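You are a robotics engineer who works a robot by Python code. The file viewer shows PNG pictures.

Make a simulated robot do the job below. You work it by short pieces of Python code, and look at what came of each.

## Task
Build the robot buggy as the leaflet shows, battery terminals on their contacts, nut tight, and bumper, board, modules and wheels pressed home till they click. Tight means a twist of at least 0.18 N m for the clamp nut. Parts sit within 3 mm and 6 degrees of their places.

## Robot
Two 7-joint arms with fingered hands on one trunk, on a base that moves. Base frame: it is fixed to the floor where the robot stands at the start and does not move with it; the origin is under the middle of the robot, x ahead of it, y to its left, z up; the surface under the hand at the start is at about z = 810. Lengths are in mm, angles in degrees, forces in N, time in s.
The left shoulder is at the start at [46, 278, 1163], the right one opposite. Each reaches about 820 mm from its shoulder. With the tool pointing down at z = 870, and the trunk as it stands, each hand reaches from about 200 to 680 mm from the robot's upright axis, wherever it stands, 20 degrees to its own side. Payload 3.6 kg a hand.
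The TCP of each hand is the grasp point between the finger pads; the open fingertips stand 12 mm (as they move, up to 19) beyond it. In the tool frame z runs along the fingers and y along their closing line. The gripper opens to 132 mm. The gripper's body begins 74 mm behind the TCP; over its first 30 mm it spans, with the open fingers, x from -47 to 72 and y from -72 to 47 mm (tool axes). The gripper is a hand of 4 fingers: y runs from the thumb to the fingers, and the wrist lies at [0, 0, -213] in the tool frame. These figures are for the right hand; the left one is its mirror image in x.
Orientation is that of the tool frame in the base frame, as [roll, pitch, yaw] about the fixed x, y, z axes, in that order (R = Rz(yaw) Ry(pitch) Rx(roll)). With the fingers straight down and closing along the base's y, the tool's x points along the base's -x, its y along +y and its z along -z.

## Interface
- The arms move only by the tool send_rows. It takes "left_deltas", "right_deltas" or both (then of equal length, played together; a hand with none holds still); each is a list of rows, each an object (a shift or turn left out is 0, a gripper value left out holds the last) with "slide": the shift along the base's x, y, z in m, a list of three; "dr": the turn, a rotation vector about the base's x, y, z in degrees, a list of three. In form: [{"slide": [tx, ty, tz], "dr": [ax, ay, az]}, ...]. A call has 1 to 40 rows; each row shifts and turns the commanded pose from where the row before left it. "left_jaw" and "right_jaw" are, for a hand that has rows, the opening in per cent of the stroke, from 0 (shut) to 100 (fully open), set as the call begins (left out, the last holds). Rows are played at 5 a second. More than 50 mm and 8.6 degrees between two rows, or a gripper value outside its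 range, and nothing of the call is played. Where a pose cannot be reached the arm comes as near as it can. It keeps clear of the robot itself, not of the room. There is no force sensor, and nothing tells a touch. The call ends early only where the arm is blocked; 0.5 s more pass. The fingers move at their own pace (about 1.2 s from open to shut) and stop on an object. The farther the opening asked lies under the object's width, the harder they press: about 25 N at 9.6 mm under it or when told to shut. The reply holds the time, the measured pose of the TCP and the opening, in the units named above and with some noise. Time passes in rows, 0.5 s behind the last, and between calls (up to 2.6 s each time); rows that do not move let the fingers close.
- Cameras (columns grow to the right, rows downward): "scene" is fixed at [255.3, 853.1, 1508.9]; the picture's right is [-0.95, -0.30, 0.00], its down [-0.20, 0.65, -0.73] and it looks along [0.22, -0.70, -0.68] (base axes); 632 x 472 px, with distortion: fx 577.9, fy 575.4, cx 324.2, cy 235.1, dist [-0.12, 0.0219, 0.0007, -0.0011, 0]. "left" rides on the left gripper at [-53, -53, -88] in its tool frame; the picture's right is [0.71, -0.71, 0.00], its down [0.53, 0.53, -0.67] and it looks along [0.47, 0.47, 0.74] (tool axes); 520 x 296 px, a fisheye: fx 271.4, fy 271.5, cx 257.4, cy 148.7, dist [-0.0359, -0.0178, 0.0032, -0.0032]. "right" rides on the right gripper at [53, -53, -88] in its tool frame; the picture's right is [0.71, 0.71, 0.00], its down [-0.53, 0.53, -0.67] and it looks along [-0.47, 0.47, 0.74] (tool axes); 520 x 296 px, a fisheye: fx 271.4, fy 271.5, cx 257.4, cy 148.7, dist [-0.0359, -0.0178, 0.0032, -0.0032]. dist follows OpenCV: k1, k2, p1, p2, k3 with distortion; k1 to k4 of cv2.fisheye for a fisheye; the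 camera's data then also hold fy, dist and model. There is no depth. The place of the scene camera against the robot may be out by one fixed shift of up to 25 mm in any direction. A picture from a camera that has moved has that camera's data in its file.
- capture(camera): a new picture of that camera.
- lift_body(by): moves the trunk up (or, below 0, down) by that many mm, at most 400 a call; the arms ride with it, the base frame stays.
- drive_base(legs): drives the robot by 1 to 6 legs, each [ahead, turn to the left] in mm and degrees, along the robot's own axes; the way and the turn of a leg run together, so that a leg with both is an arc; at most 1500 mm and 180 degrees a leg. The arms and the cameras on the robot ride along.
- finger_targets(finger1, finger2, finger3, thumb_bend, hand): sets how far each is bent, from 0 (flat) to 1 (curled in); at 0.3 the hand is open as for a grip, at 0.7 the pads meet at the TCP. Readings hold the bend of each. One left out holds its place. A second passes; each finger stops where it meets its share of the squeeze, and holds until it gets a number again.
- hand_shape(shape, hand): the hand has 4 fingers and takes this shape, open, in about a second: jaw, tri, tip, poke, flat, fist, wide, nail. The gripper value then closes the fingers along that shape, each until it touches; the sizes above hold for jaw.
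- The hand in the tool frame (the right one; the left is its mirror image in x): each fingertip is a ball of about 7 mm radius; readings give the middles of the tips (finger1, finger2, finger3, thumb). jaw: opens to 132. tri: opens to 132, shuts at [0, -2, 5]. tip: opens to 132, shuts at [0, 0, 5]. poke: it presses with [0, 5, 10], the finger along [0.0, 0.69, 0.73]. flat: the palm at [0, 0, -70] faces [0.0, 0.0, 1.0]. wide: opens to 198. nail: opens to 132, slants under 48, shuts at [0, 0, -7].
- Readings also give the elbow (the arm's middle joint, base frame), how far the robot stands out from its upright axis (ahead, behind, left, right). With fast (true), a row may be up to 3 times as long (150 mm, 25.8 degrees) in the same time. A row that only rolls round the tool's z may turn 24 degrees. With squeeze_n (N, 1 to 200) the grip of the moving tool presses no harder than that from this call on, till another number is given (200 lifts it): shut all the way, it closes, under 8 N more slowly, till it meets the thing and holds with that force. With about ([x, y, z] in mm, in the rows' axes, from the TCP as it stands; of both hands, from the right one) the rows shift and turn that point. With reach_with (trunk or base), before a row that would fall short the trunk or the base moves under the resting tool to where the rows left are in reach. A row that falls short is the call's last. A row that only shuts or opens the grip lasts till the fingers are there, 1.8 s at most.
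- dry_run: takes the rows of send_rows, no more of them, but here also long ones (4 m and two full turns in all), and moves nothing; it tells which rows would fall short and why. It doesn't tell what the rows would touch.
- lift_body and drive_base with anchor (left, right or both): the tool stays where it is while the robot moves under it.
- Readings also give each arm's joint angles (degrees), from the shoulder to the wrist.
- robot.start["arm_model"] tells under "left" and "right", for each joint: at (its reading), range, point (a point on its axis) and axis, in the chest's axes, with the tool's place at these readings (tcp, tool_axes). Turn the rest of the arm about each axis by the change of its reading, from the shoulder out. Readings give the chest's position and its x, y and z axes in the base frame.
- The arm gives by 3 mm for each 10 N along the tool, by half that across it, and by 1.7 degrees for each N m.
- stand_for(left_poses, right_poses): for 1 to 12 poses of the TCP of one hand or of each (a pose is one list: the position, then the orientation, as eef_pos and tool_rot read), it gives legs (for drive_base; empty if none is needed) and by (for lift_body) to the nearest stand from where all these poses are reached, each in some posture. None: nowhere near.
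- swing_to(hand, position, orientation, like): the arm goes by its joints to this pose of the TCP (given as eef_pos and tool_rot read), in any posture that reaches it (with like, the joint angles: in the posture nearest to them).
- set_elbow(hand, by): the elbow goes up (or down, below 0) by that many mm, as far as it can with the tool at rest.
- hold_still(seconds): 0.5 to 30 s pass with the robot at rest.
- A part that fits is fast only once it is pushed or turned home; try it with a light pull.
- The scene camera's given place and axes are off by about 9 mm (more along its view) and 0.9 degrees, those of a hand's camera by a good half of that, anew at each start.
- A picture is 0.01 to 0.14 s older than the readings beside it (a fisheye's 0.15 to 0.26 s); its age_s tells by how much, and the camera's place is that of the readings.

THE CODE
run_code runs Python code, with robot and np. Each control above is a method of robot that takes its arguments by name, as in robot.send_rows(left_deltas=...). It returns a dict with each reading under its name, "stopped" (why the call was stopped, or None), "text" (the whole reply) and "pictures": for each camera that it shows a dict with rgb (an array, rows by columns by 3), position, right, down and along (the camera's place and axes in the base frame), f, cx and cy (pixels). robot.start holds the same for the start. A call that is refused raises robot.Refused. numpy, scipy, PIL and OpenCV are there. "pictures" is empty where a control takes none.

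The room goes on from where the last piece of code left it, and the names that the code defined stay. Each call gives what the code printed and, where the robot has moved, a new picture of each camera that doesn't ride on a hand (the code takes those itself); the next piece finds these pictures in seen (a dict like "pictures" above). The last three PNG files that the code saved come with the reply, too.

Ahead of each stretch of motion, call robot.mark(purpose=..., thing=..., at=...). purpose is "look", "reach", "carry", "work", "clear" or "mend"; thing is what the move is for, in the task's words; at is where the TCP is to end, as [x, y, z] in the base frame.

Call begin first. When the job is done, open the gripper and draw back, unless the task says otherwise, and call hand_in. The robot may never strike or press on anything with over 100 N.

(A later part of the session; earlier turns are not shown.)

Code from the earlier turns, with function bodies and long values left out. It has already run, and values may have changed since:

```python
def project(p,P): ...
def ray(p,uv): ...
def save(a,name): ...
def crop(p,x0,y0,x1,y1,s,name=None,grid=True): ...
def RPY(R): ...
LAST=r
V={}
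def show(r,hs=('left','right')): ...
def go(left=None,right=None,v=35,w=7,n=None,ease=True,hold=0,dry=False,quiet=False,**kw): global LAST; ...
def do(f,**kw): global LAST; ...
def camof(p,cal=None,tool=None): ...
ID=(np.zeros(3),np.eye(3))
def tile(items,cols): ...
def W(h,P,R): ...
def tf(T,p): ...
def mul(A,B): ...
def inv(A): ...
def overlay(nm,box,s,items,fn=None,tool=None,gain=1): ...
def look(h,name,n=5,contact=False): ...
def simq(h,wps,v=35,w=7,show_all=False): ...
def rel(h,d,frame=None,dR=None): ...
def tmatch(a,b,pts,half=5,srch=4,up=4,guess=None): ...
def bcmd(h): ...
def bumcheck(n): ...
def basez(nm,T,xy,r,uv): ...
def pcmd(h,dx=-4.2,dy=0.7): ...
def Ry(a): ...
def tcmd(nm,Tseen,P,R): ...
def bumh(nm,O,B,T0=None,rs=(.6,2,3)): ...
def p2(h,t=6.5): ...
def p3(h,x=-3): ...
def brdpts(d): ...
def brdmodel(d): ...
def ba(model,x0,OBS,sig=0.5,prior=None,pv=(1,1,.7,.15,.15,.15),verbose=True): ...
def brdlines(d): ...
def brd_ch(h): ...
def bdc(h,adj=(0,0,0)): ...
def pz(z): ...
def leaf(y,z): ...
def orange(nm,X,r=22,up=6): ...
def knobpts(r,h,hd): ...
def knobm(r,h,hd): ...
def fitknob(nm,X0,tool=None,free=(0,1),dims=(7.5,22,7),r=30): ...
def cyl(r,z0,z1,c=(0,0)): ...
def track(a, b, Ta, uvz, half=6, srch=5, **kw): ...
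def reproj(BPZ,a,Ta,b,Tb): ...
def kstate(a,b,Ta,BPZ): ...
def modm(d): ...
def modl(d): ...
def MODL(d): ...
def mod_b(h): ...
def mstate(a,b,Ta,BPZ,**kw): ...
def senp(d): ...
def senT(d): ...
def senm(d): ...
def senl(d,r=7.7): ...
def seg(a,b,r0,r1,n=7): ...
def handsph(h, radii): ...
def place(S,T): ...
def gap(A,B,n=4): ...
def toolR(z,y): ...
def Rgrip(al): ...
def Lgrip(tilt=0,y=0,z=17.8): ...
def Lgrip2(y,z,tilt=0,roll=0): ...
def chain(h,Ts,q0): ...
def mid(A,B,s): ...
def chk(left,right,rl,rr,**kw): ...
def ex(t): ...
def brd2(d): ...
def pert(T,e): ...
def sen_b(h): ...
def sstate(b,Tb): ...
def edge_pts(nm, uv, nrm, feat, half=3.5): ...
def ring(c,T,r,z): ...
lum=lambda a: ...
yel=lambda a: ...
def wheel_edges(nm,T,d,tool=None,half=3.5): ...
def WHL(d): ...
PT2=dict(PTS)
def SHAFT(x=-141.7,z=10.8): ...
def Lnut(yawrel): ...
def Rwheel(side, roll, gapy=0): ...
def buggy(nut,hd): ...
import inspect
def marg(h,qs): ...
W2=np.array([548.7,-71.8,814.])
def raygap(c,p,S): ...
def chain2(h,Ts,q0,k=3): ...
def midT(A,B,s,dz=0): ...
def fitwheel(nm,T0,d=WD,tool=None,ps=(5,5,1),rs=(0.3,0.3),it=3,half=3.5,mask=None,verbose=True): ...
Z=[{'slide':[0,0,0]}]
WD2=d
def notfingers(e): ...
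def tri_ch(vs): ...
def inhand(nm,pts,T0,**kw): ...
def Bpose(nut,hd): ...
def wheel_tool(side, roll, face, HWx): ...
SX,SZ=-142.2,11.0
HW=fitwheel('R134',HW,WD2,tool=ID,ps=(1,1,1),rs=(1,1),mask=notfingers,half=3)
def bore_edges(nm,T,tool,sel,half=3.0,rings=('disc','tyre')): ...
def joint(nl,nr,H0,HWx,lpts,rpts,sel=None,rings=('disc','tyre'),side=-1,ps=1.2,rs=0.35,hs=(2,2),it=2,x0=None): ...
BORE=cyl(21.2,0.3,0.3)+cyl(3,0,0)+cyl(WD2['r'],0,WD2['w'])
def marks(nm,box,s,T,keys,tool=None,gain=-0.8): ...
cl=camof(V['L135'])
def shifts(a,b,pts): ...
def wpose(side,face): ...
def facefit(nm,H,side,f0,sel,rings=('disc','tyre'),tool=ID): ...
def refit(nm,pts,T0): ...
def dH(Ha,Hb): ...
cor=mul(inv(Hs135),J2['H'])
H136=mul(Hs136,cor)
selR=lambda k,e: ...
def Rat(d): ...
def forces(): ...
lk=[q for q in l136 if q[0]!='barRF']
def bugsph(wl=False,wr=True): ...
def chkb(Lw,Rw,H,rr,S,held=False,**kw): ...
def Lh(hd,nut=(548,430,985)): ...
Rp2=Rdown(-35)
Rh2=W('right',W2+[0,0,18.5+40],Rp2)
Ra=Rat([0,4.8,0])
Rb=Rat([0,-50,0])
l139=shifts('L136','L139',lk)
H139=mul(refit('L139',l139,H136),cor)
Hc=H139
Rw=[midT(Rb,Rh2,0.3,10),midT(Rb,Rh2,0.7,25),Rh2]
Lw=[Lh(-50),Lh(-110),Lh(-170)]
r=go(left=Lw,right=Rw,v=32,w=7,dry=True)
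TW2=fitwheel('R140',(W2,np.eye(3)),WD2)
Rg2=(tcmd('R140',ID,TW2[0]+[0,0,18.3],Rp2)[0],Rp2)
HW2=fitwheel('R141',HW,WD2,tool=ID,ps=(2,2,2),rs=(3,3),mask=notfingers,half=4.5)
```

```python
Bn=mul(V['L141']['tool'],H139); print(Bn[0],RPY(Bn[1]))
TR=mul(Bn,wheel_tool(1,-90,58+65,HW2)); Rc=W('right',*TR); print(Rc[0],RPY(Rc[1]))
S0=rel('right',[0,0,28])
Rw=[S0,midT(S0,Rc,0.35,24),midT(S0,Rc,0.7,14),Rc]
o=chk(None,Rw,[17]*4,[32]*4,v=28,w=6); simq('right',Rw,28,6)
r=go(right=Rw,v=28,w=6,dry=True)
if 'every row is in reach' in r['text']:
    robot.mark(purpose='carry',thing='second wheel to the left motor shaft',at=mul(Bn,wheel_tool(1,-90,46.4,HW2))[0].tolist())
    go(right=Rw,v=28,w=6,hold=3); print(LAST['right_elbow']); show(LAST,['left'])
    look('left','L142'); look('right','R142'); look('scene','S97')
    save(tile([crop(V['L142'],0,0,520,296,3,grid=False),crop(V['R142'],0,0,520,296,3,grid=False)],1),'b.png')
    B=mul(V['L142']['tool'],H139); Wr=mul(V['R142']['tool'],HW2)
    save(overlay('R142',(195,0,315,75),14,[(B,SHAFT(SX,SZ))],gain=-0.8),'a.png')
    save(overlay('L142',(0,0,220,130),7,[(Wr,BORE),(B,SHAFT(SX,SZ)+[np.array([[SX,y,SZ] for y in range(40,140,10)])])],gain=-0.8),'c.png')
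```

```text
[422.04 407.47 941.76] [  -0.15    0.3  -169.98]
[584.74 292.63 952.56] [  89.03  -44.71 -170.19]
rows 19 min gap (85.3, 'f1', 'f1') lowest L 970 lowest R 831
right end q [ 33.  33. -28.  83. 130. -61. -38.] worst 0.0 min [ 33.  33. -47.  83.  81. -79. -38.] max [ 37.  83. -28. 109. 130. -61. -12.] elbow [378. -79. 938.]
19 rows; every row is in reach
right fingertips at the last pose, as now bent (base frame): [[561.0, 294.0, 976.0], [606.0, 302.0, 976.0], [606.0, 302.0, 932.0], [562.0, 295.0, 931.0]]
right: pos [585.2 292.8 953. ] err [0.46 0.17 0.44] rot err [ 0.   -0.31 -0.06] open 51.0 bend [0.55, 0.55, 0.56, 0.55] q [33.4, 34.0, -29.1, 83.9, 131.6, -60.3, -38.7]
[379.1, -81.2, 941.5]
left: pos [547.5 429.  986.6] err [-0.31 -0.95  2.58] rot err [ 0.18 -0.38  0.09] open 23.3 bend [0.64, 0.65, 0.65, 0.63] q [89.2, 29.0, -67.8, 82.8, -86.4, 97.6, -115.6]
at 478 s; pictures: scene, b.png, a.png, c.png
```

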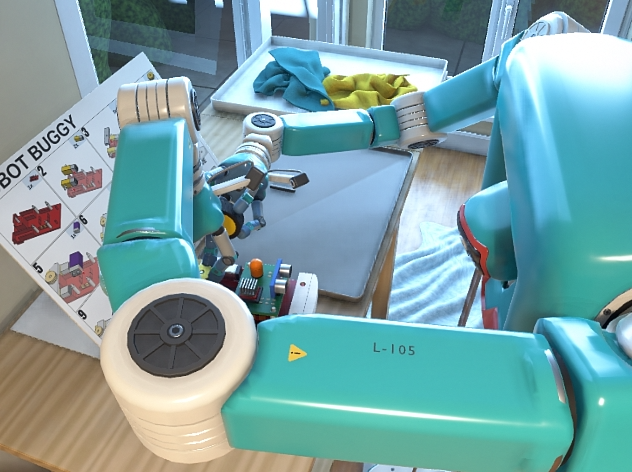

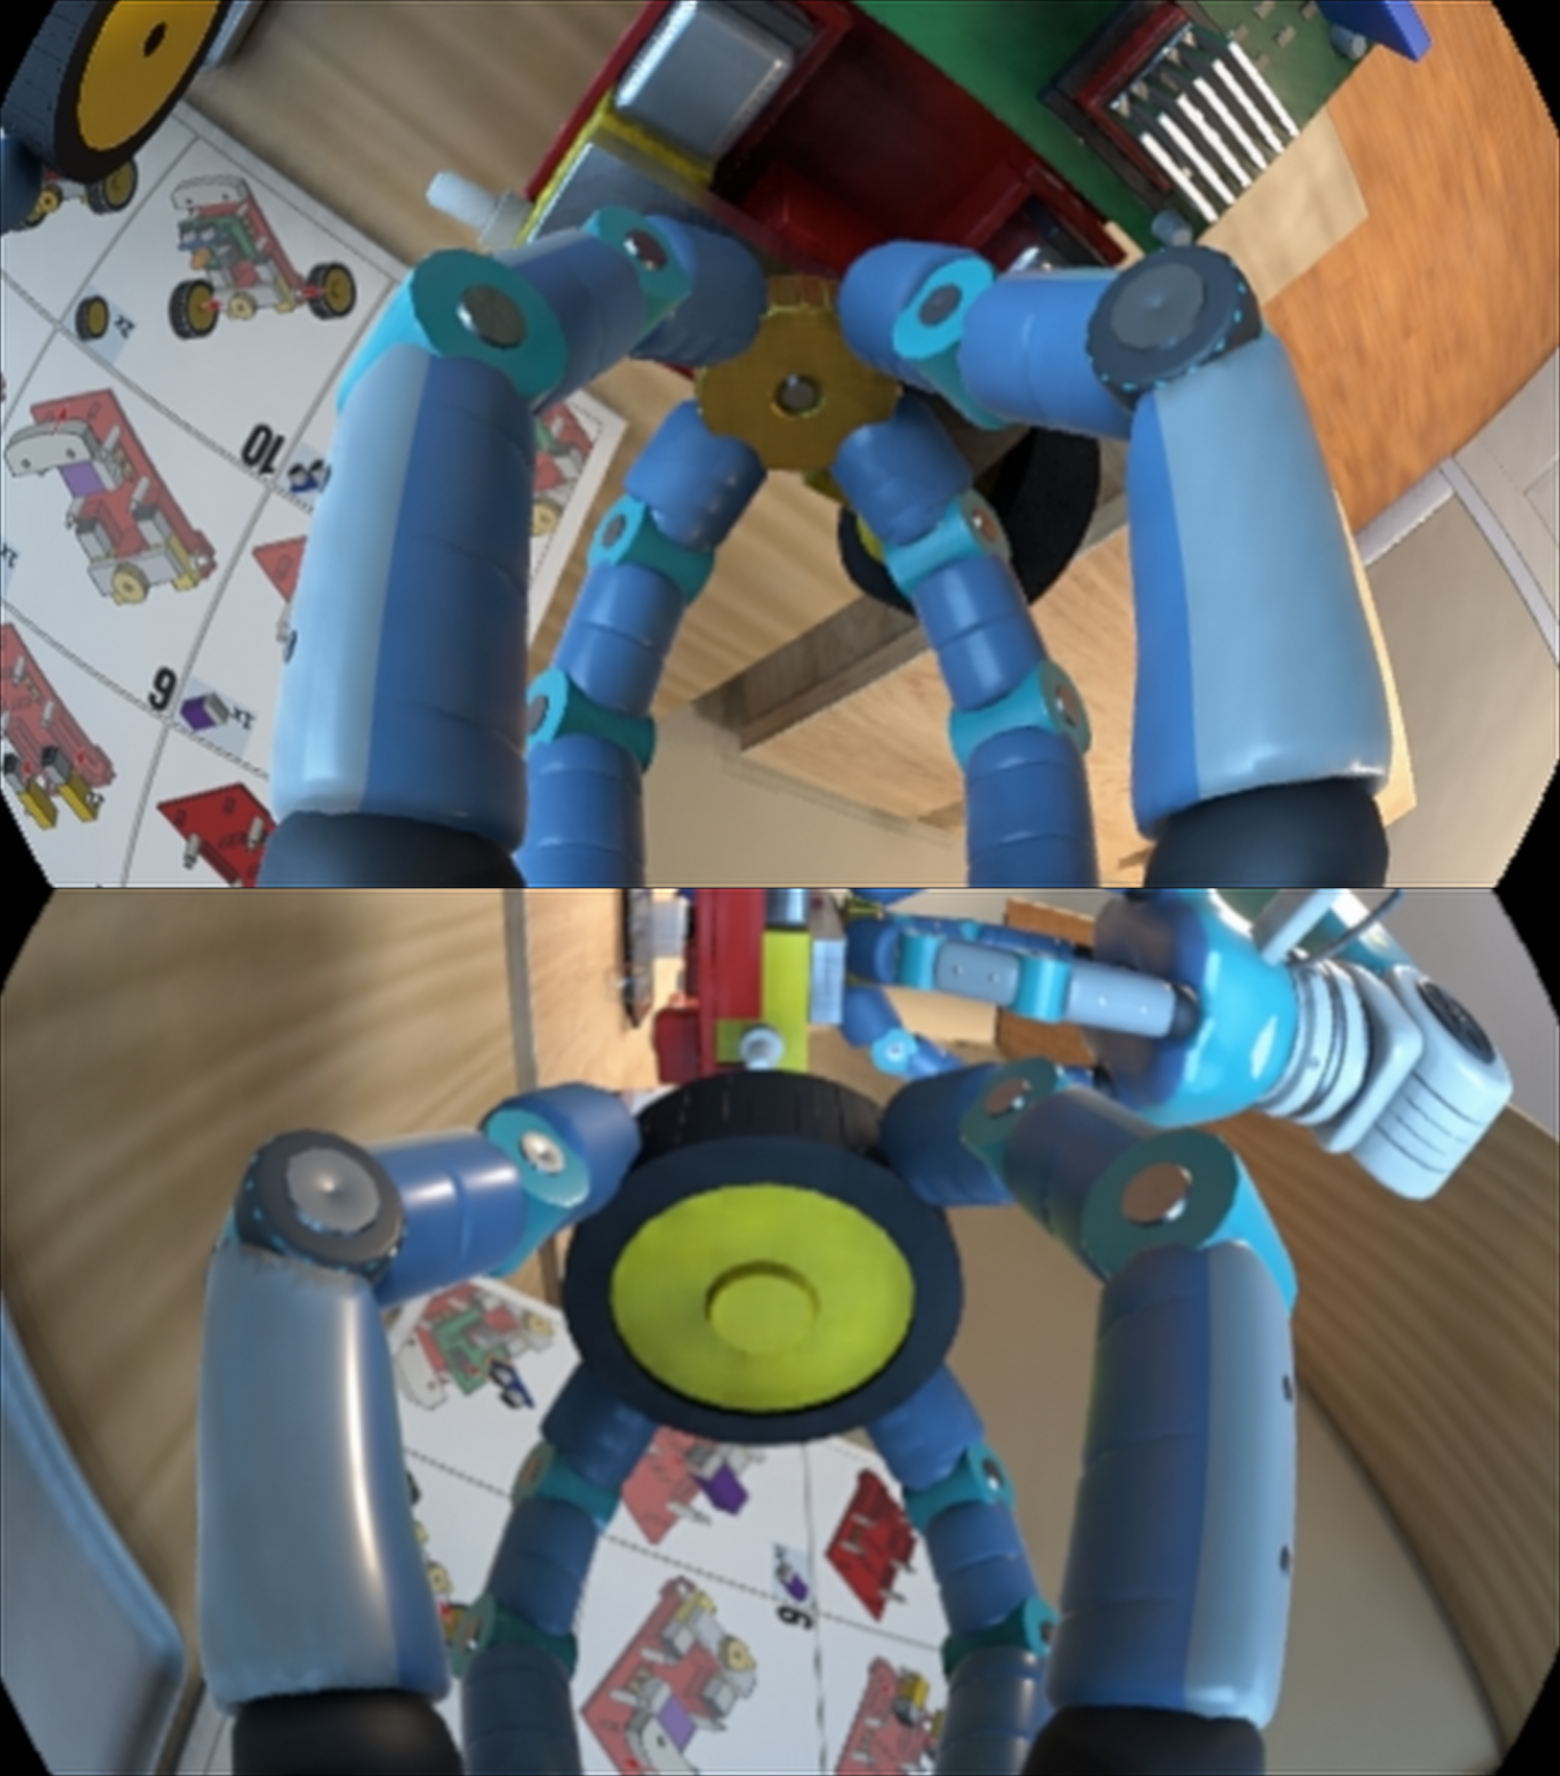

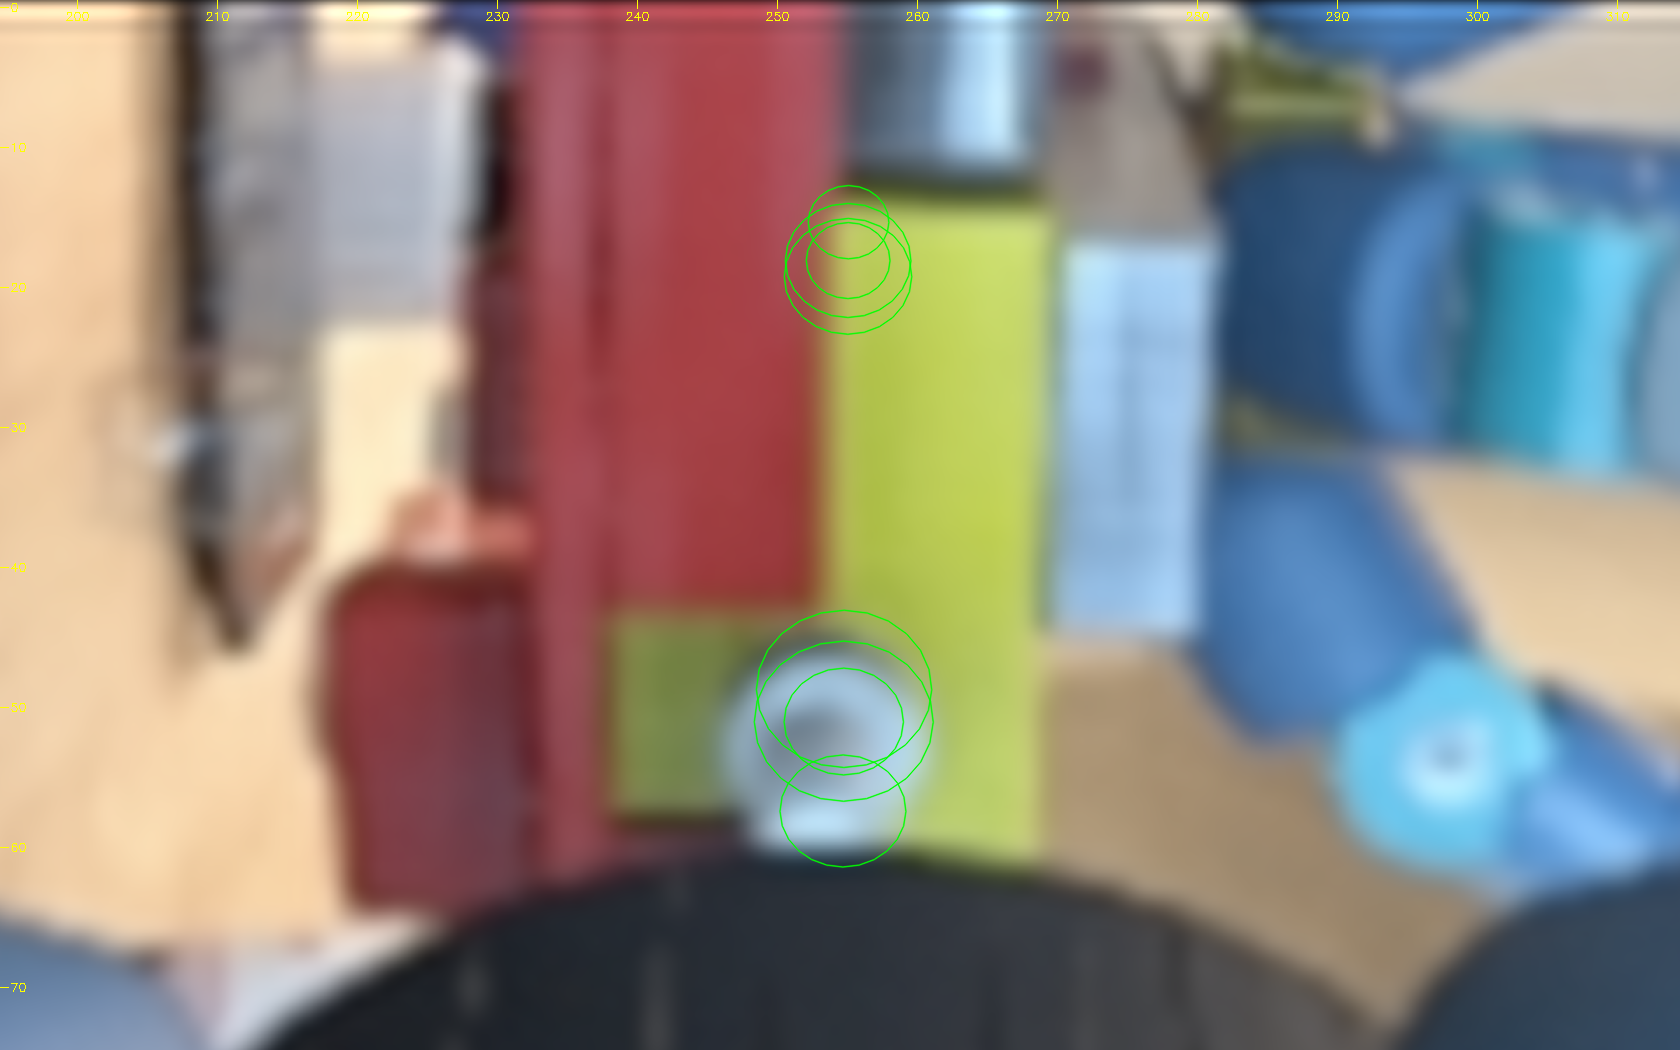

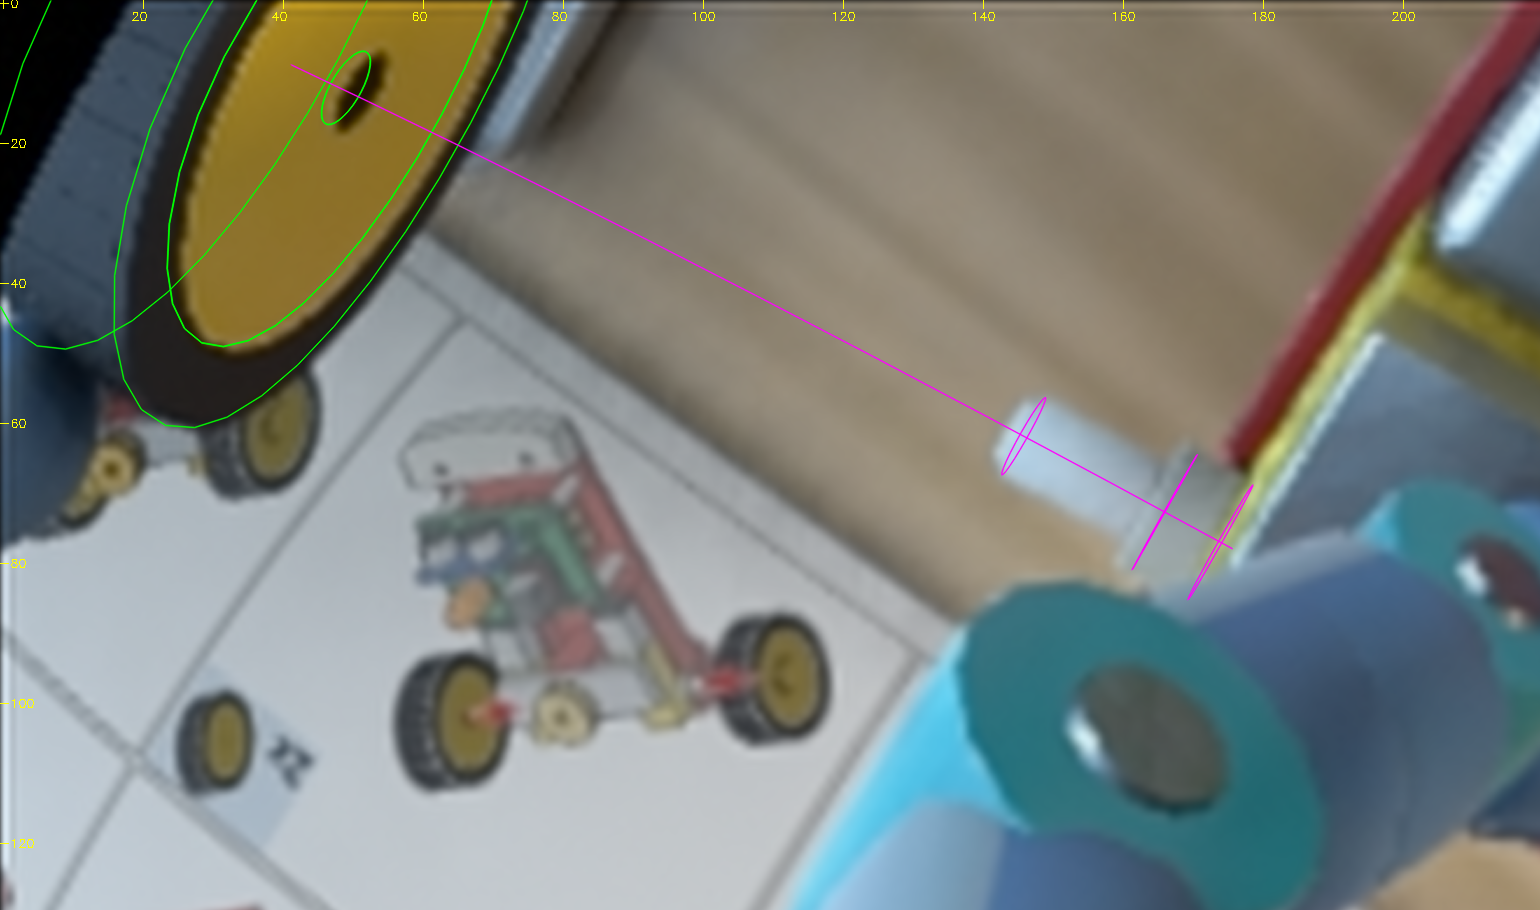

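```python
HW2=fitwheel('R142',HW2,WD2,tool=ID,ps=(1,1,1),rs=(1,1),mask=notfingers,half=3); print(HW2[0],HW2[1][:,2].round(3))
PT2.update(barLR=np.array([-138.8,40.2,30.5]),Lcol=np.array([SX,46.8,SZ]))
l142=[('stud2',(265.4,130.4),0.5),('barLF',(196,46.8),0),('RRt',(393.3,78.7),0),('Ltip',(143.8,61.5),1),('fin1',(380.3,44.3),0),('fin1b',(403.8,72.2),0),('fin6',(410.2,14.3),0),('fin6b',(431,43.2),0),('sock',(344.4,30.9),1),('Lcol',(163.4,71.8),0.7),('FRt',(451.8,14.8),1)]
r142=[('Lcol',(253.5,52.3),0.4),('barLF',(281.3,16.6),0.8),('barLR',(280,44.8),0.8)]
J3=joint('L142','R142',H139,HW2,l142,r142,sel=lambda k,e:(e[:,1]>3)&(k=='disc'),side=1,ps=1.5,rs=0.5)
Wt=mul(J3['TR'],HW2); print('bore px',project(camof(V['L142']),Wt[0]))
```

```text
d [ 0.03 -0.17 -0.16 -0.35 -0.35] +- [0.12 0.12 0.14 0.25 0.24] n [69, 41, 13] rms px 0.28
[-0.28  1.05 17.48] [-0.01  0.01 -1.  ]
x [-0.21  0.08  0.33  0.3  -0.11  0.01  0.66  1.45 -0.53  0.75  0.22  0.55]
[('stud2', [0.4, 1.6]), ('barLF', [-0.1, -0.2]), ('RRt', [-0.4, -0.2]), ('Ltip', [0.0, -1.1]), ('fin1', [-0.2, 0.5]), ('fin1b', [0.6, 0.3]), ('fin6', [-1.1, -1.0]), ('fin6b', [0.1, 0.3]), ('sock', [0.7, 0.3]), ('Lcol', [0.0, -1.1]), ('FRt', [-0.7, -0.8]), ('Lcol', [-0.3, 0.1]), ('barLF', [0.6, -0.4]), ('barLR', [0.5, 0.3])]
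edge n [43, 0] rms 0.66
bore centre in chassis [-143.06  121.33   10.87] off axis [-0.86 -0.13] +- [0.53 0.54 0.89] axis tilt deg [-0.44 -1.24] chassis [  -0.08   -0.03 -169.98]
bore px [50.32 14.17]
at 478 s; pictures: none, as the robot has not moved
```

```python
Fb=J3['B'][1]
go(right=[rel('right',[0.6,64.3-J3['Wc'][0][1],-0.2],Fb)],v=16,hold=3); show(LAST,['left'])
look('left','L143'); look('right','R143'); look('scene','S98')
B=mul(V['L143']['tool'],J3['H']); Wr=mul(V['R143']['tool'],HW2)
AX=[np.array([[SX,y,SZ] for y in range(40,100,10)])]
save(tile([overlay('L143',(70,0,190,120),8,[(Wr,BORE),(B,SHAFT(SX,SZ)+AX)],gain=-0.7),overlay('L143',(70,0,190,120),8,[],gain=-0.7)],2),'a.png')
save(marks('R143',(195,0,315,75),14,B,['barLF','barLR','lfo','lro','cRL','RL','sRL']),'b.png')
save(crop(V['R143'],0,0,520,296,3,grid=False),'c.png')
```

```text
right: pos [576.4 349.5 953.4] err [2.18 0.81 0.96] rot err [ 0.   -0.31 -0.06] open 51.2 bend [0.55, 0.55, 0.56, 0.55] q [35.9, 28.4, -32.5, 84.1, 127.0, -54.6, -36.3]
left: pos [547.5 429.  986.6] err [-0.31 -0.95  2.58] rot err [ 0.18 -0.38  0.09] open 23.3 bend [0.64, 0.65, 0.65, 0.63] q [89.2, 29.0, -67.8, 82.8, -86.4, 97.6, -115.6]
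at 480 s; pictures: scene, a.png, b.png, c.png
```

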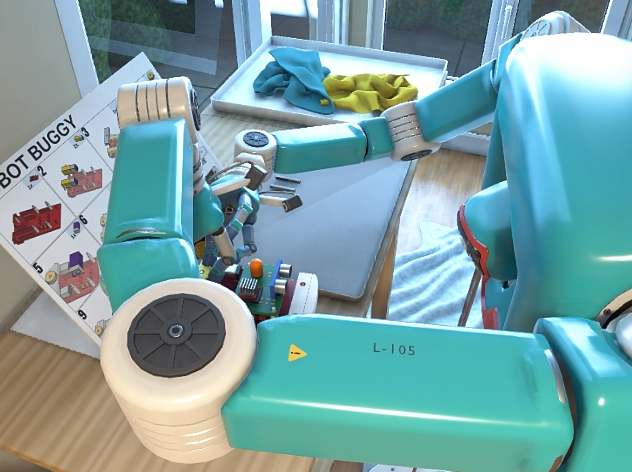

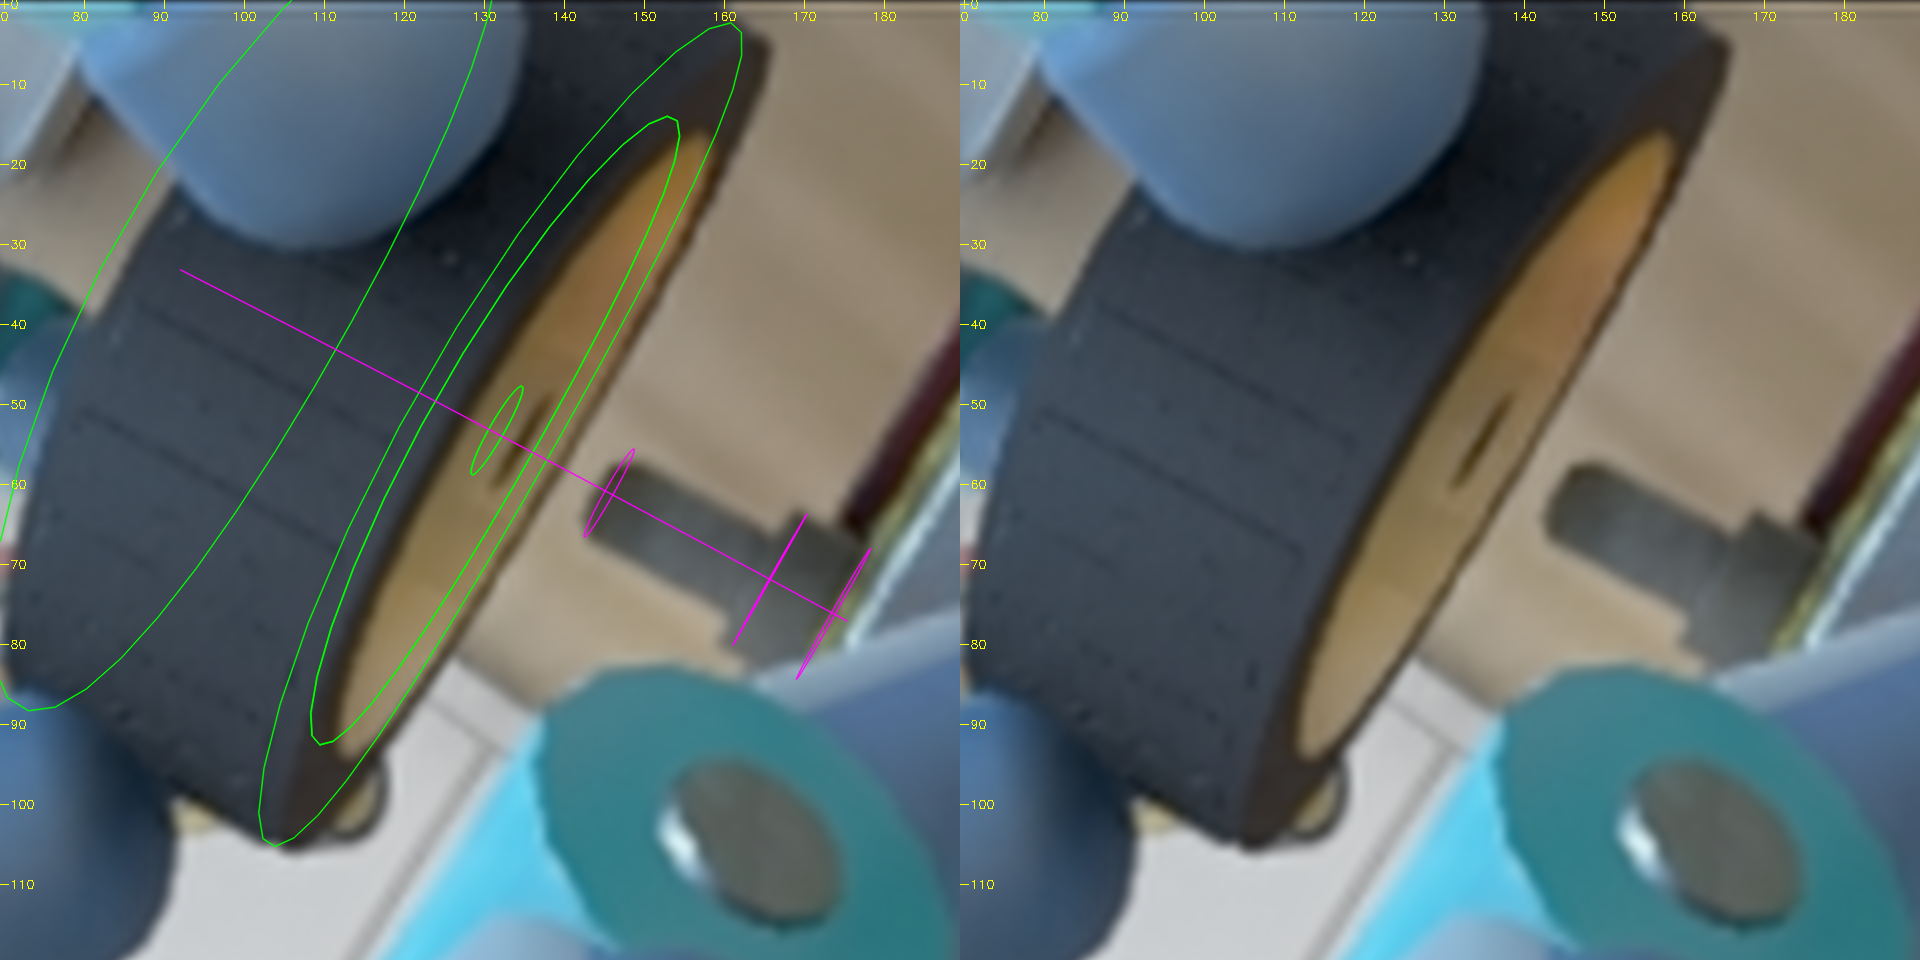

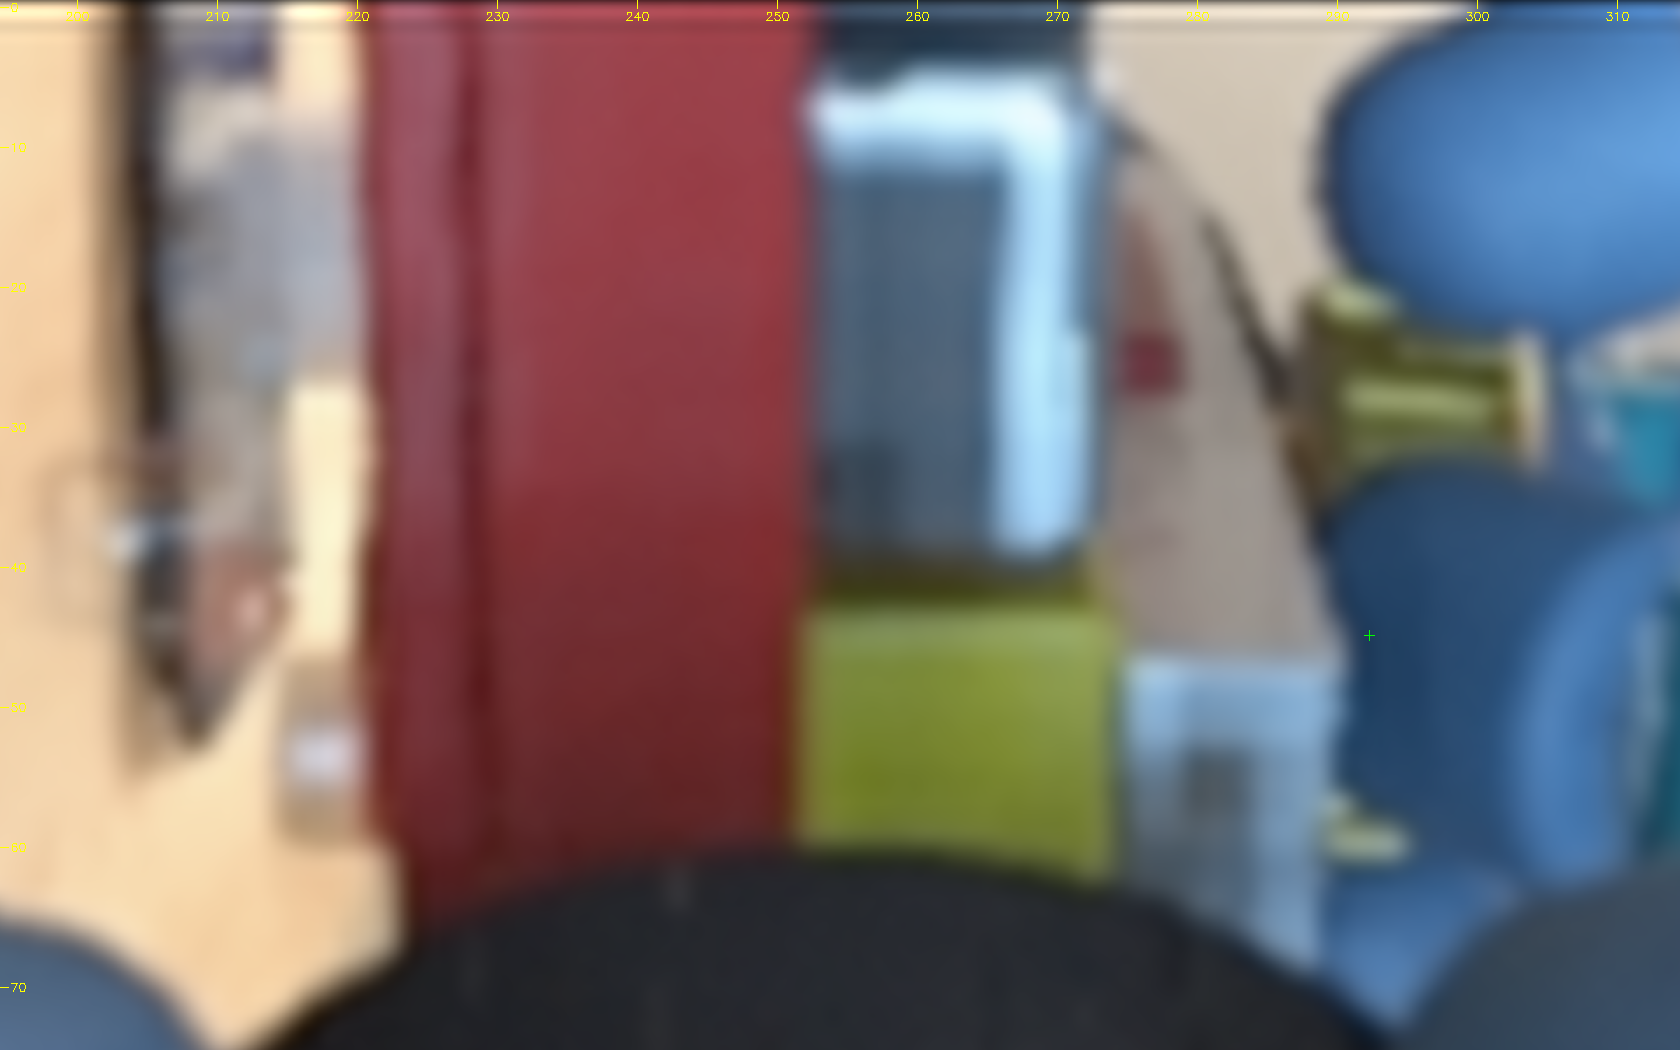

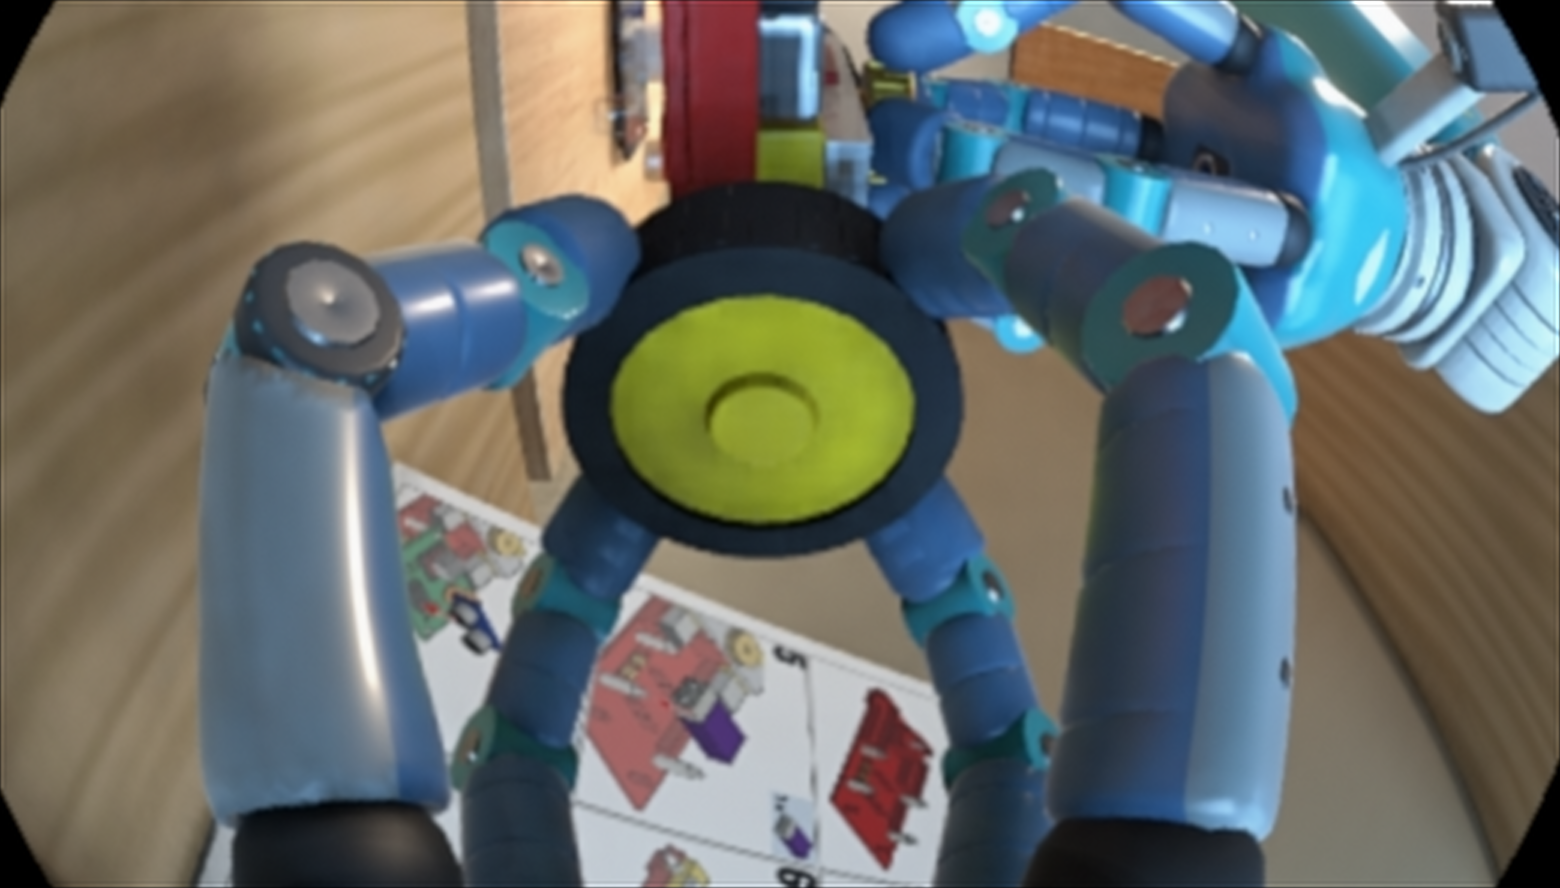

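```python
cr=camof(V['R142'],tool=J3['TR'])
def onY(c,T,uv,y):
    o=tf(inv(T),c['position']); d=T[1].T@ray(c,uv); return o+d*(y-o[1])/d[1]
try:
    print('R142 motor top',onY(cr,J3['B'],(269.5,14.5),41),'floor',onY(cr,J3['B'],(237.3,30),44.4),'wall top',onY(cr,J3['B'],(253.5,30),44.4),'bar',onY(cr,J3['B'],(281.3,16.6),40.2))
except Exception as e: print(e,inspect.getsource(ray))
PT2['motLF']=onY(cr,J3['B'],(269.5,14.5),41); PT2['barLF2']=onY(cr,J3['B'],(281.3,16.6),40.2); PT2['wallLF']=onY(cr,J3['B'],(253.9,14.3),41)
l143=[q if q[0] not in('Ltip','Lcol') else None for q in l142]; l143=[q for q in l143 if q]+[('Ltip',(143.9,60.9),0.35),('Lcol',(163.2,71.5),0.35)]
r143=[('motLF',(274.2,43.2),0.6),('barLF2',(290.5,46.3),0.6),('wallLF',(251.9,43.1),0.6)]
J4=joint('L143','R143',J3['H'],HW2,l143,r143,sel=lambda k,e:(k=='disc')&(e[:,1]>0),side=1,ps=1.5,rs=0.5,x0=np.r_[np.zeros(6),0.8,1.6,0.3,0.3,0,0.2])
Wt=mul(J4['TR'],HW2); cl=camof(V['L143']); print('bore px',project(cl,Wt[0]),'axis px there',project(cl,tf(J4['B'],np.array([SX,J4['Wc'][0][1],SZ]))))
```

```text
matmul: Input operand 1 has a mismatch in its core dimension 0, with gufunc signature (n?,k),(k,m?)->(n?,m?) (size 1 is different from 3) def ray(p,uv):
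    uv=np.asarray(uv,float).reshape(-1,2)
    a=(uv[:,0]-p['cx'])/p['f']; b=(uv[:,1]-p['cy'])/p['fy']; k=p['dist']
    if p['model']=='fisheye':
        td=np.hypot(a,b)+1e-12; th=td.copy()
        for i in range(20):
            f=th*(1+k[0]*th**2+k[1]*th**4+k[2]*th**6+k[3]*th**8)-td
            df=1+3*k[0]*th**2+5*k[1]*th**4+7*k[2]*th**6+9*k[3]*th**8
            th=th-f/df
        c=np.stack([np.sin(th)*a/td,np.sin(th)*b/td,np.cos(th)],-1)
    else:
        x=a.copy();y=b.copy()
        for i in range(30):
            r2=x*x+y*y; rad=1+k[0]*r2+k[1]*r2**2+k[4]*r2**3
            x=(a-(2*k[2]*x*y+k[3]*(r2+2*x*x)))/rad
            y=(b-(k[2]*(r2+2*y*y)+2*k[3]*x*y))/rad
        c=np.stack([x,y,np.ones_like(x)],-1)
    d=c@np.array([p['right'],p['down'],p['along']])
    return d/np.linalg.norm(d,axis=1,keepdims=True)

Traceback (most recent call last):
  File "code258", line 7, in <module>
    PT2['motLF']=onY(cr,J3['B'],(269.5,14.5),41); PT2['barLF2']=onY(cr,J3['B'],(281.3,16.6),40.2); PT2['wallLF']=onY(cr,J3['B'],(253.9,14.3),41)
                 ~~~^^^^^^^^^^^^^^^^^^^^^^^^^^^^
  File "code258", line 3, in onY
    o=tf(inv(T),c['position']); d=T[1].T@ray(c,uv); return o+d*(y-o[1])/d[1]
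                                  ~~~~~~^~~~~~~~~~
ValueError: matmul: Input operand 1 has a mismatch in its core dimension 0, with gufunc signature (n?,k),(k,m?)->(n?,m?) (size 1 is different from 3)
at 480 s; pictures: none, as the robot has not moved
```

```python
def onY(c,T,uv,y):
    o=tf(inv(T),c['position']); d=T[1].T@ray(c,uv)[0]; return o+d*(y-o[1])/d[1]
print('R142 motor top',onY(cr,J3['B'],(269.5,14.5),41),'floor',onY(cr,J3['B'],(237.3,30),44.4),'wall top',onY(cr,J3['B'],(253.5,30),44.4),'bar',onY(cr,J3['B'],(281.3,16.6),40.2),'collar',onY(cr,J3['B'],(253.5,52.3),46.8))
PT2['motLF']=onY(cr,J3['B'],(269.5,14.5),41); PT2['barLF2']=onY(cr,J3['B'],(281.3,16.6),40.2); PT2['wallLF']=onY(cr,J3['B'],(253.9,14.3),41)
l143=[q for q in l142 if q[0] not in('Ltip','Lcol')]+[('Ltip',(143.9,60.9),0.35),('Lcol',(163.2,71.5),0.35)]
r143=[('motLF',(274.2,43.2),0.6),('barLF2',(290.5,46.3),0.6),('wallLF',(251.9,43.1),0.6)]
J4=joint('L143','R143',J3['H'],HW2,l143,r143,sel=lambda k,e:(k=='disc')&(e[:,1]>0),side=1,ps=1.5,rs=0.5,x0=np.r_[np.zeros(6),0.8,1.6,0.3,0.3,0,0.2])
Wt=mul(J4['TR'],HW2); cl=camof(V['L143']); print('bore px',project(cl,Wt[0]),'axis px there',project(cl,tf(J4['B'],np.array([SX,J4['Wc'][0][1],SZ]))))
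```

```text
R142 motor top [-115.41   41.     21.92] floor [-125.96   44.4     0.17] wall top [-126.08   44.4    11.15] bar [-116.92   40.2    30.08] collar [-142.13   46.8    11.2 ]
x [ 0.02 -0.07 -0.23 -0.34  0.22  0.05 -0.22  2.14 -0.33  1.68  0.53 -0.1 ]
[('stud2', [0.6, 1.8]), ('barLF', [0.1, -0.2]), ('RRt', [-0.3, 0.0]), ('fin1', [-0.0, 0.4]), ('fin1b', [0.7, 0.2]), ('fin6', [-1.2, -1.1]), ('fin6b', [0.1, 0.2]), ('sock', [0.8, 0.4]), ('FRt', [-0.9, -0.7]), ('Ltip', [-0.1, -0.2]), ('Lcol', [0.2, -0.5]), ('motLF', [-0.1, 0.7]), ('barLF2', [-0.1, 0.0]), ('wallLF', [0.4, 1.0])]
edge n [68, 0] rms 0.54
bore centre in chassis [-141.97   63.19   11.43] off axis [0.23 0.43] +- [0.21 0.17 0.31] axis tilt deg [ 0.1  -2.13] chassis [  -0.24    0.35 -170.05]
bore px [134.91  55.66] axis px there [135.01  55.74]
at 480 s; pictures: none, as the robot has not moved
```

```python
Fb=J4['B'][1]
robot.mark(purpose='work',thing='second wheel: slide on the shaft and press home',at=rel('right',[0,-17,0],Fb)[0].tolist())
go(right=[rel('right',[-0.45,-3,-0.4],Fb),rel('right',[-0.45,-11.5,-0.4],Fb)],n=6,hold=2); show(LAST,['left'])
look('left','L144',contact=True); look('right','R144',contact=True)
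lk2=[q for q in l143 if q[0] not in('Ltip','Lcol')]
l144=shifts('L143','L144',lk2)
Hs143=refit('L143',lk2,J4['H']); cor=mul(inv(Hs143),J4['H']); H144=mul(refit('L144',l144,J4['H']),cor); print(dH(J4['H'],H144))
print(tmatch('R143','R144',[(253,128),(204,137),(304,137),(253,174)],half=7,srch=5).round(1).tolist())
save(tile([overlay('L144',(90,0,210,120),8,[(H144,SHAFT(SX,SZ)+AX),(mul(H144,wpose(1,51.5)),BORE)],tool=ID,gain=-0.7),overlay('L144',(90,0,210,120),8,[],gain=-0.7)],2),'a.png')
```

```text
right: pos [574.9 358.4 952.7] err [ 2.22 -1.7   0.61] rot err [-0.21 -0.35 -0.25] open 51.2 bend [0.55, 0.55, 0.56, 0.55] q [36.5, 27.3, -33.1, 83.6, 126.1, -53.7, -35.9]
left: pos [548.  430.1 986.4] err [0.19 0.15 2.38] rot err [ 0.47 -0.27  0.39] open 23.1 bend [0.64, 0.65, 0.65, 0.63] q [89.2, 29.1, -67.8, 82.9, -86.5, 97.9, -115.5]
[('stud2', [0.2, -0.0]), ('barLF', [1.7, 0.1]), ('RRt', [0.9, 0.0]), ('fin1', [-1.0, -2.0]), ('fin1b', [0.7, -0.7]), ('fin6', [-1.5, -2.5]), ('fin6b', [0.3, -1.3]), ('sock', [-0.2, -0.6]), ('FRt', [0.3, -1.5])]
(array([ 0.06, -0.25, -0.18]), array([-2.23,  0.36,  0.61]))
[[252.9, 128.5, 1.0], [203.9, 137.7, 1.0], [304.0, 137.0, 1.0], [252.0, 174.6, 1.0]]
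at 482 s; pictures: scene, a.png
```

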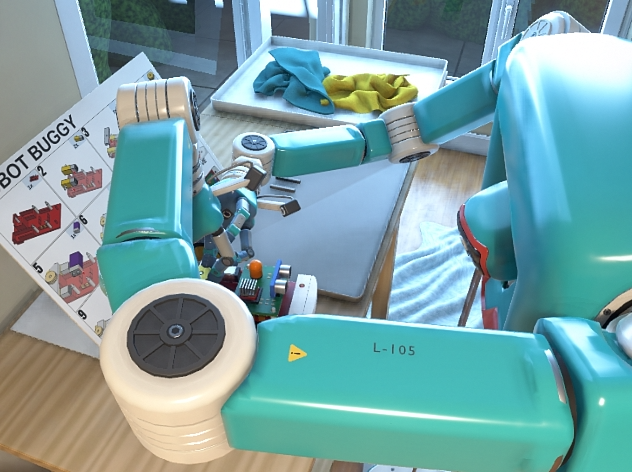

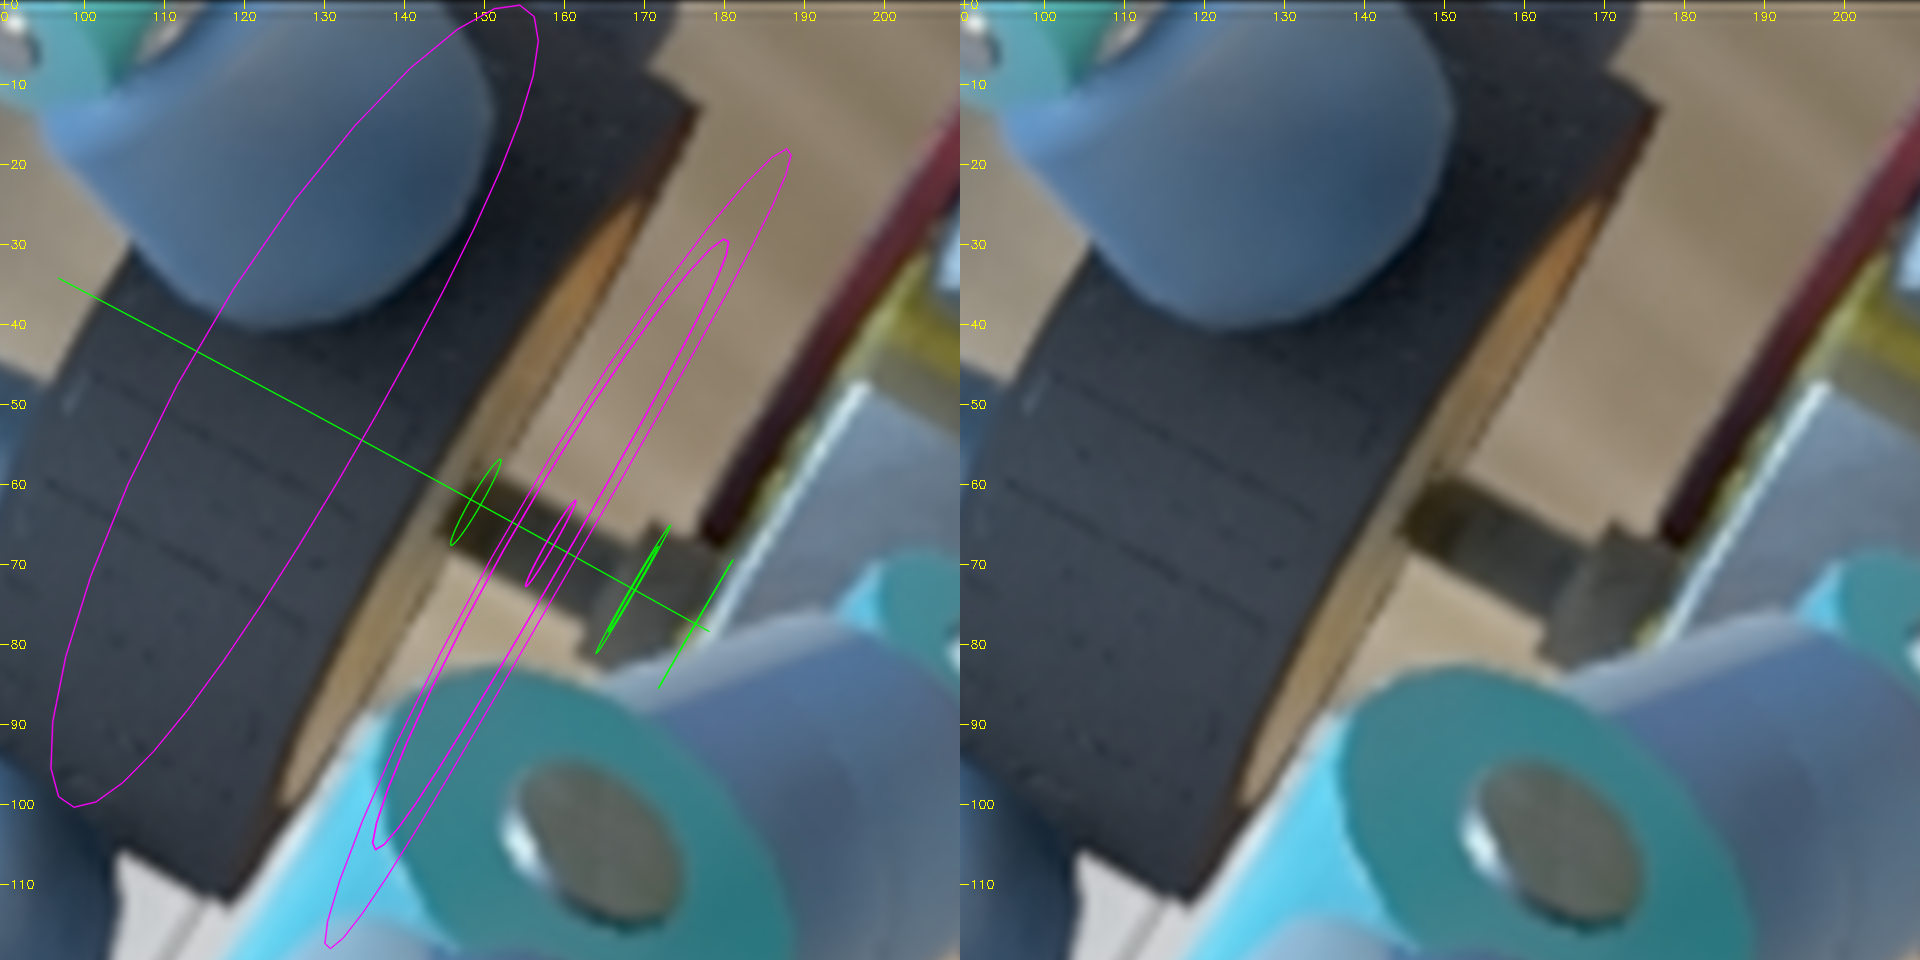

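```python
look('left','L144',n=8,contact=True); look('right','R144',n=8,contact=True)
save(tile([overlay('R143',(205,0,310,75),9,[],gain=-0.7),overlay('R144',(205,0,310,75),9,[],gain=-0.7)],2),'b.png')
save(tile([overlay(n,(125,40,185,90),15,[],gain=-0.55) for n in('L143','L144')],2),'a.png')
def prof(nm,v0,v1,u0=205,u1=300):
    a=V[nm]['rgb'].astype(float)[v0:v1,u0:u1].mean(0); return a
for nm,v0,v1 in[('R142',24,40),('R143',48,58),('R144',50,58)]:
    a=prof(nm,v0,v1); g=np.linalg.norm(np.gradient(a,axis=0),axis=1); pk=[i for i in range(1,len(g)-1) if g[i]>g[i-1] and g[i]>=g[i+1] and g[i]>7]
    print(nm,[(round(205+i+0.5*(g[i-1]-g[i+1])/(g[i-1]-2*g[i]+g[i+1]),1),int(g[i])) for i in pk])
```

```text
R142 [(np.float64(207.1), 56), (np.float64(210.8), 42), (np.float64(217.5), 60), (np.float64(222.0), 15), (np.float64(227.7), 67), (np.float64(232.8), 13), (np.float64(236.7), 7), (np.float64(253.6), 44), (np.float64(259.2), 7), (np.float64(269.7), 41), (np.float64(274.1), 11), (np.float64(276.6), 13), (np.float64(280.5), 67), (np.float64(292.3), 16), (np.float64(294.6), 12)]
R143 [(np.float64(207.0), 9), (np.float64(210.5), 36), (np.float64(214.1), 41), (np.float64(220.4), 64), (np.float64(227.7), 10), (np.float64(230.4), 7), (np.float64(251.8), 30), (np.float64(275.1), 45), (np.float64(278.9), 23), (np.float64(284.2), 20), (np.float64(290.0), 61)]
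R144 [(np.float64(205.8), 9), (np.float64(210.7), 33), (np.float64(214.9), 56), (np.float64(220.2), 71), (np.float64(226.0), 12), (np.float64(228.9), 8), (np.float64(251.5), 25), (np.float64(276.4), 34), (np.float64(280.8), 16), (np.float64(286.8), 21), (np.float64(292.2), 52)]
at 482 s; pictures: b.png, a.png
```

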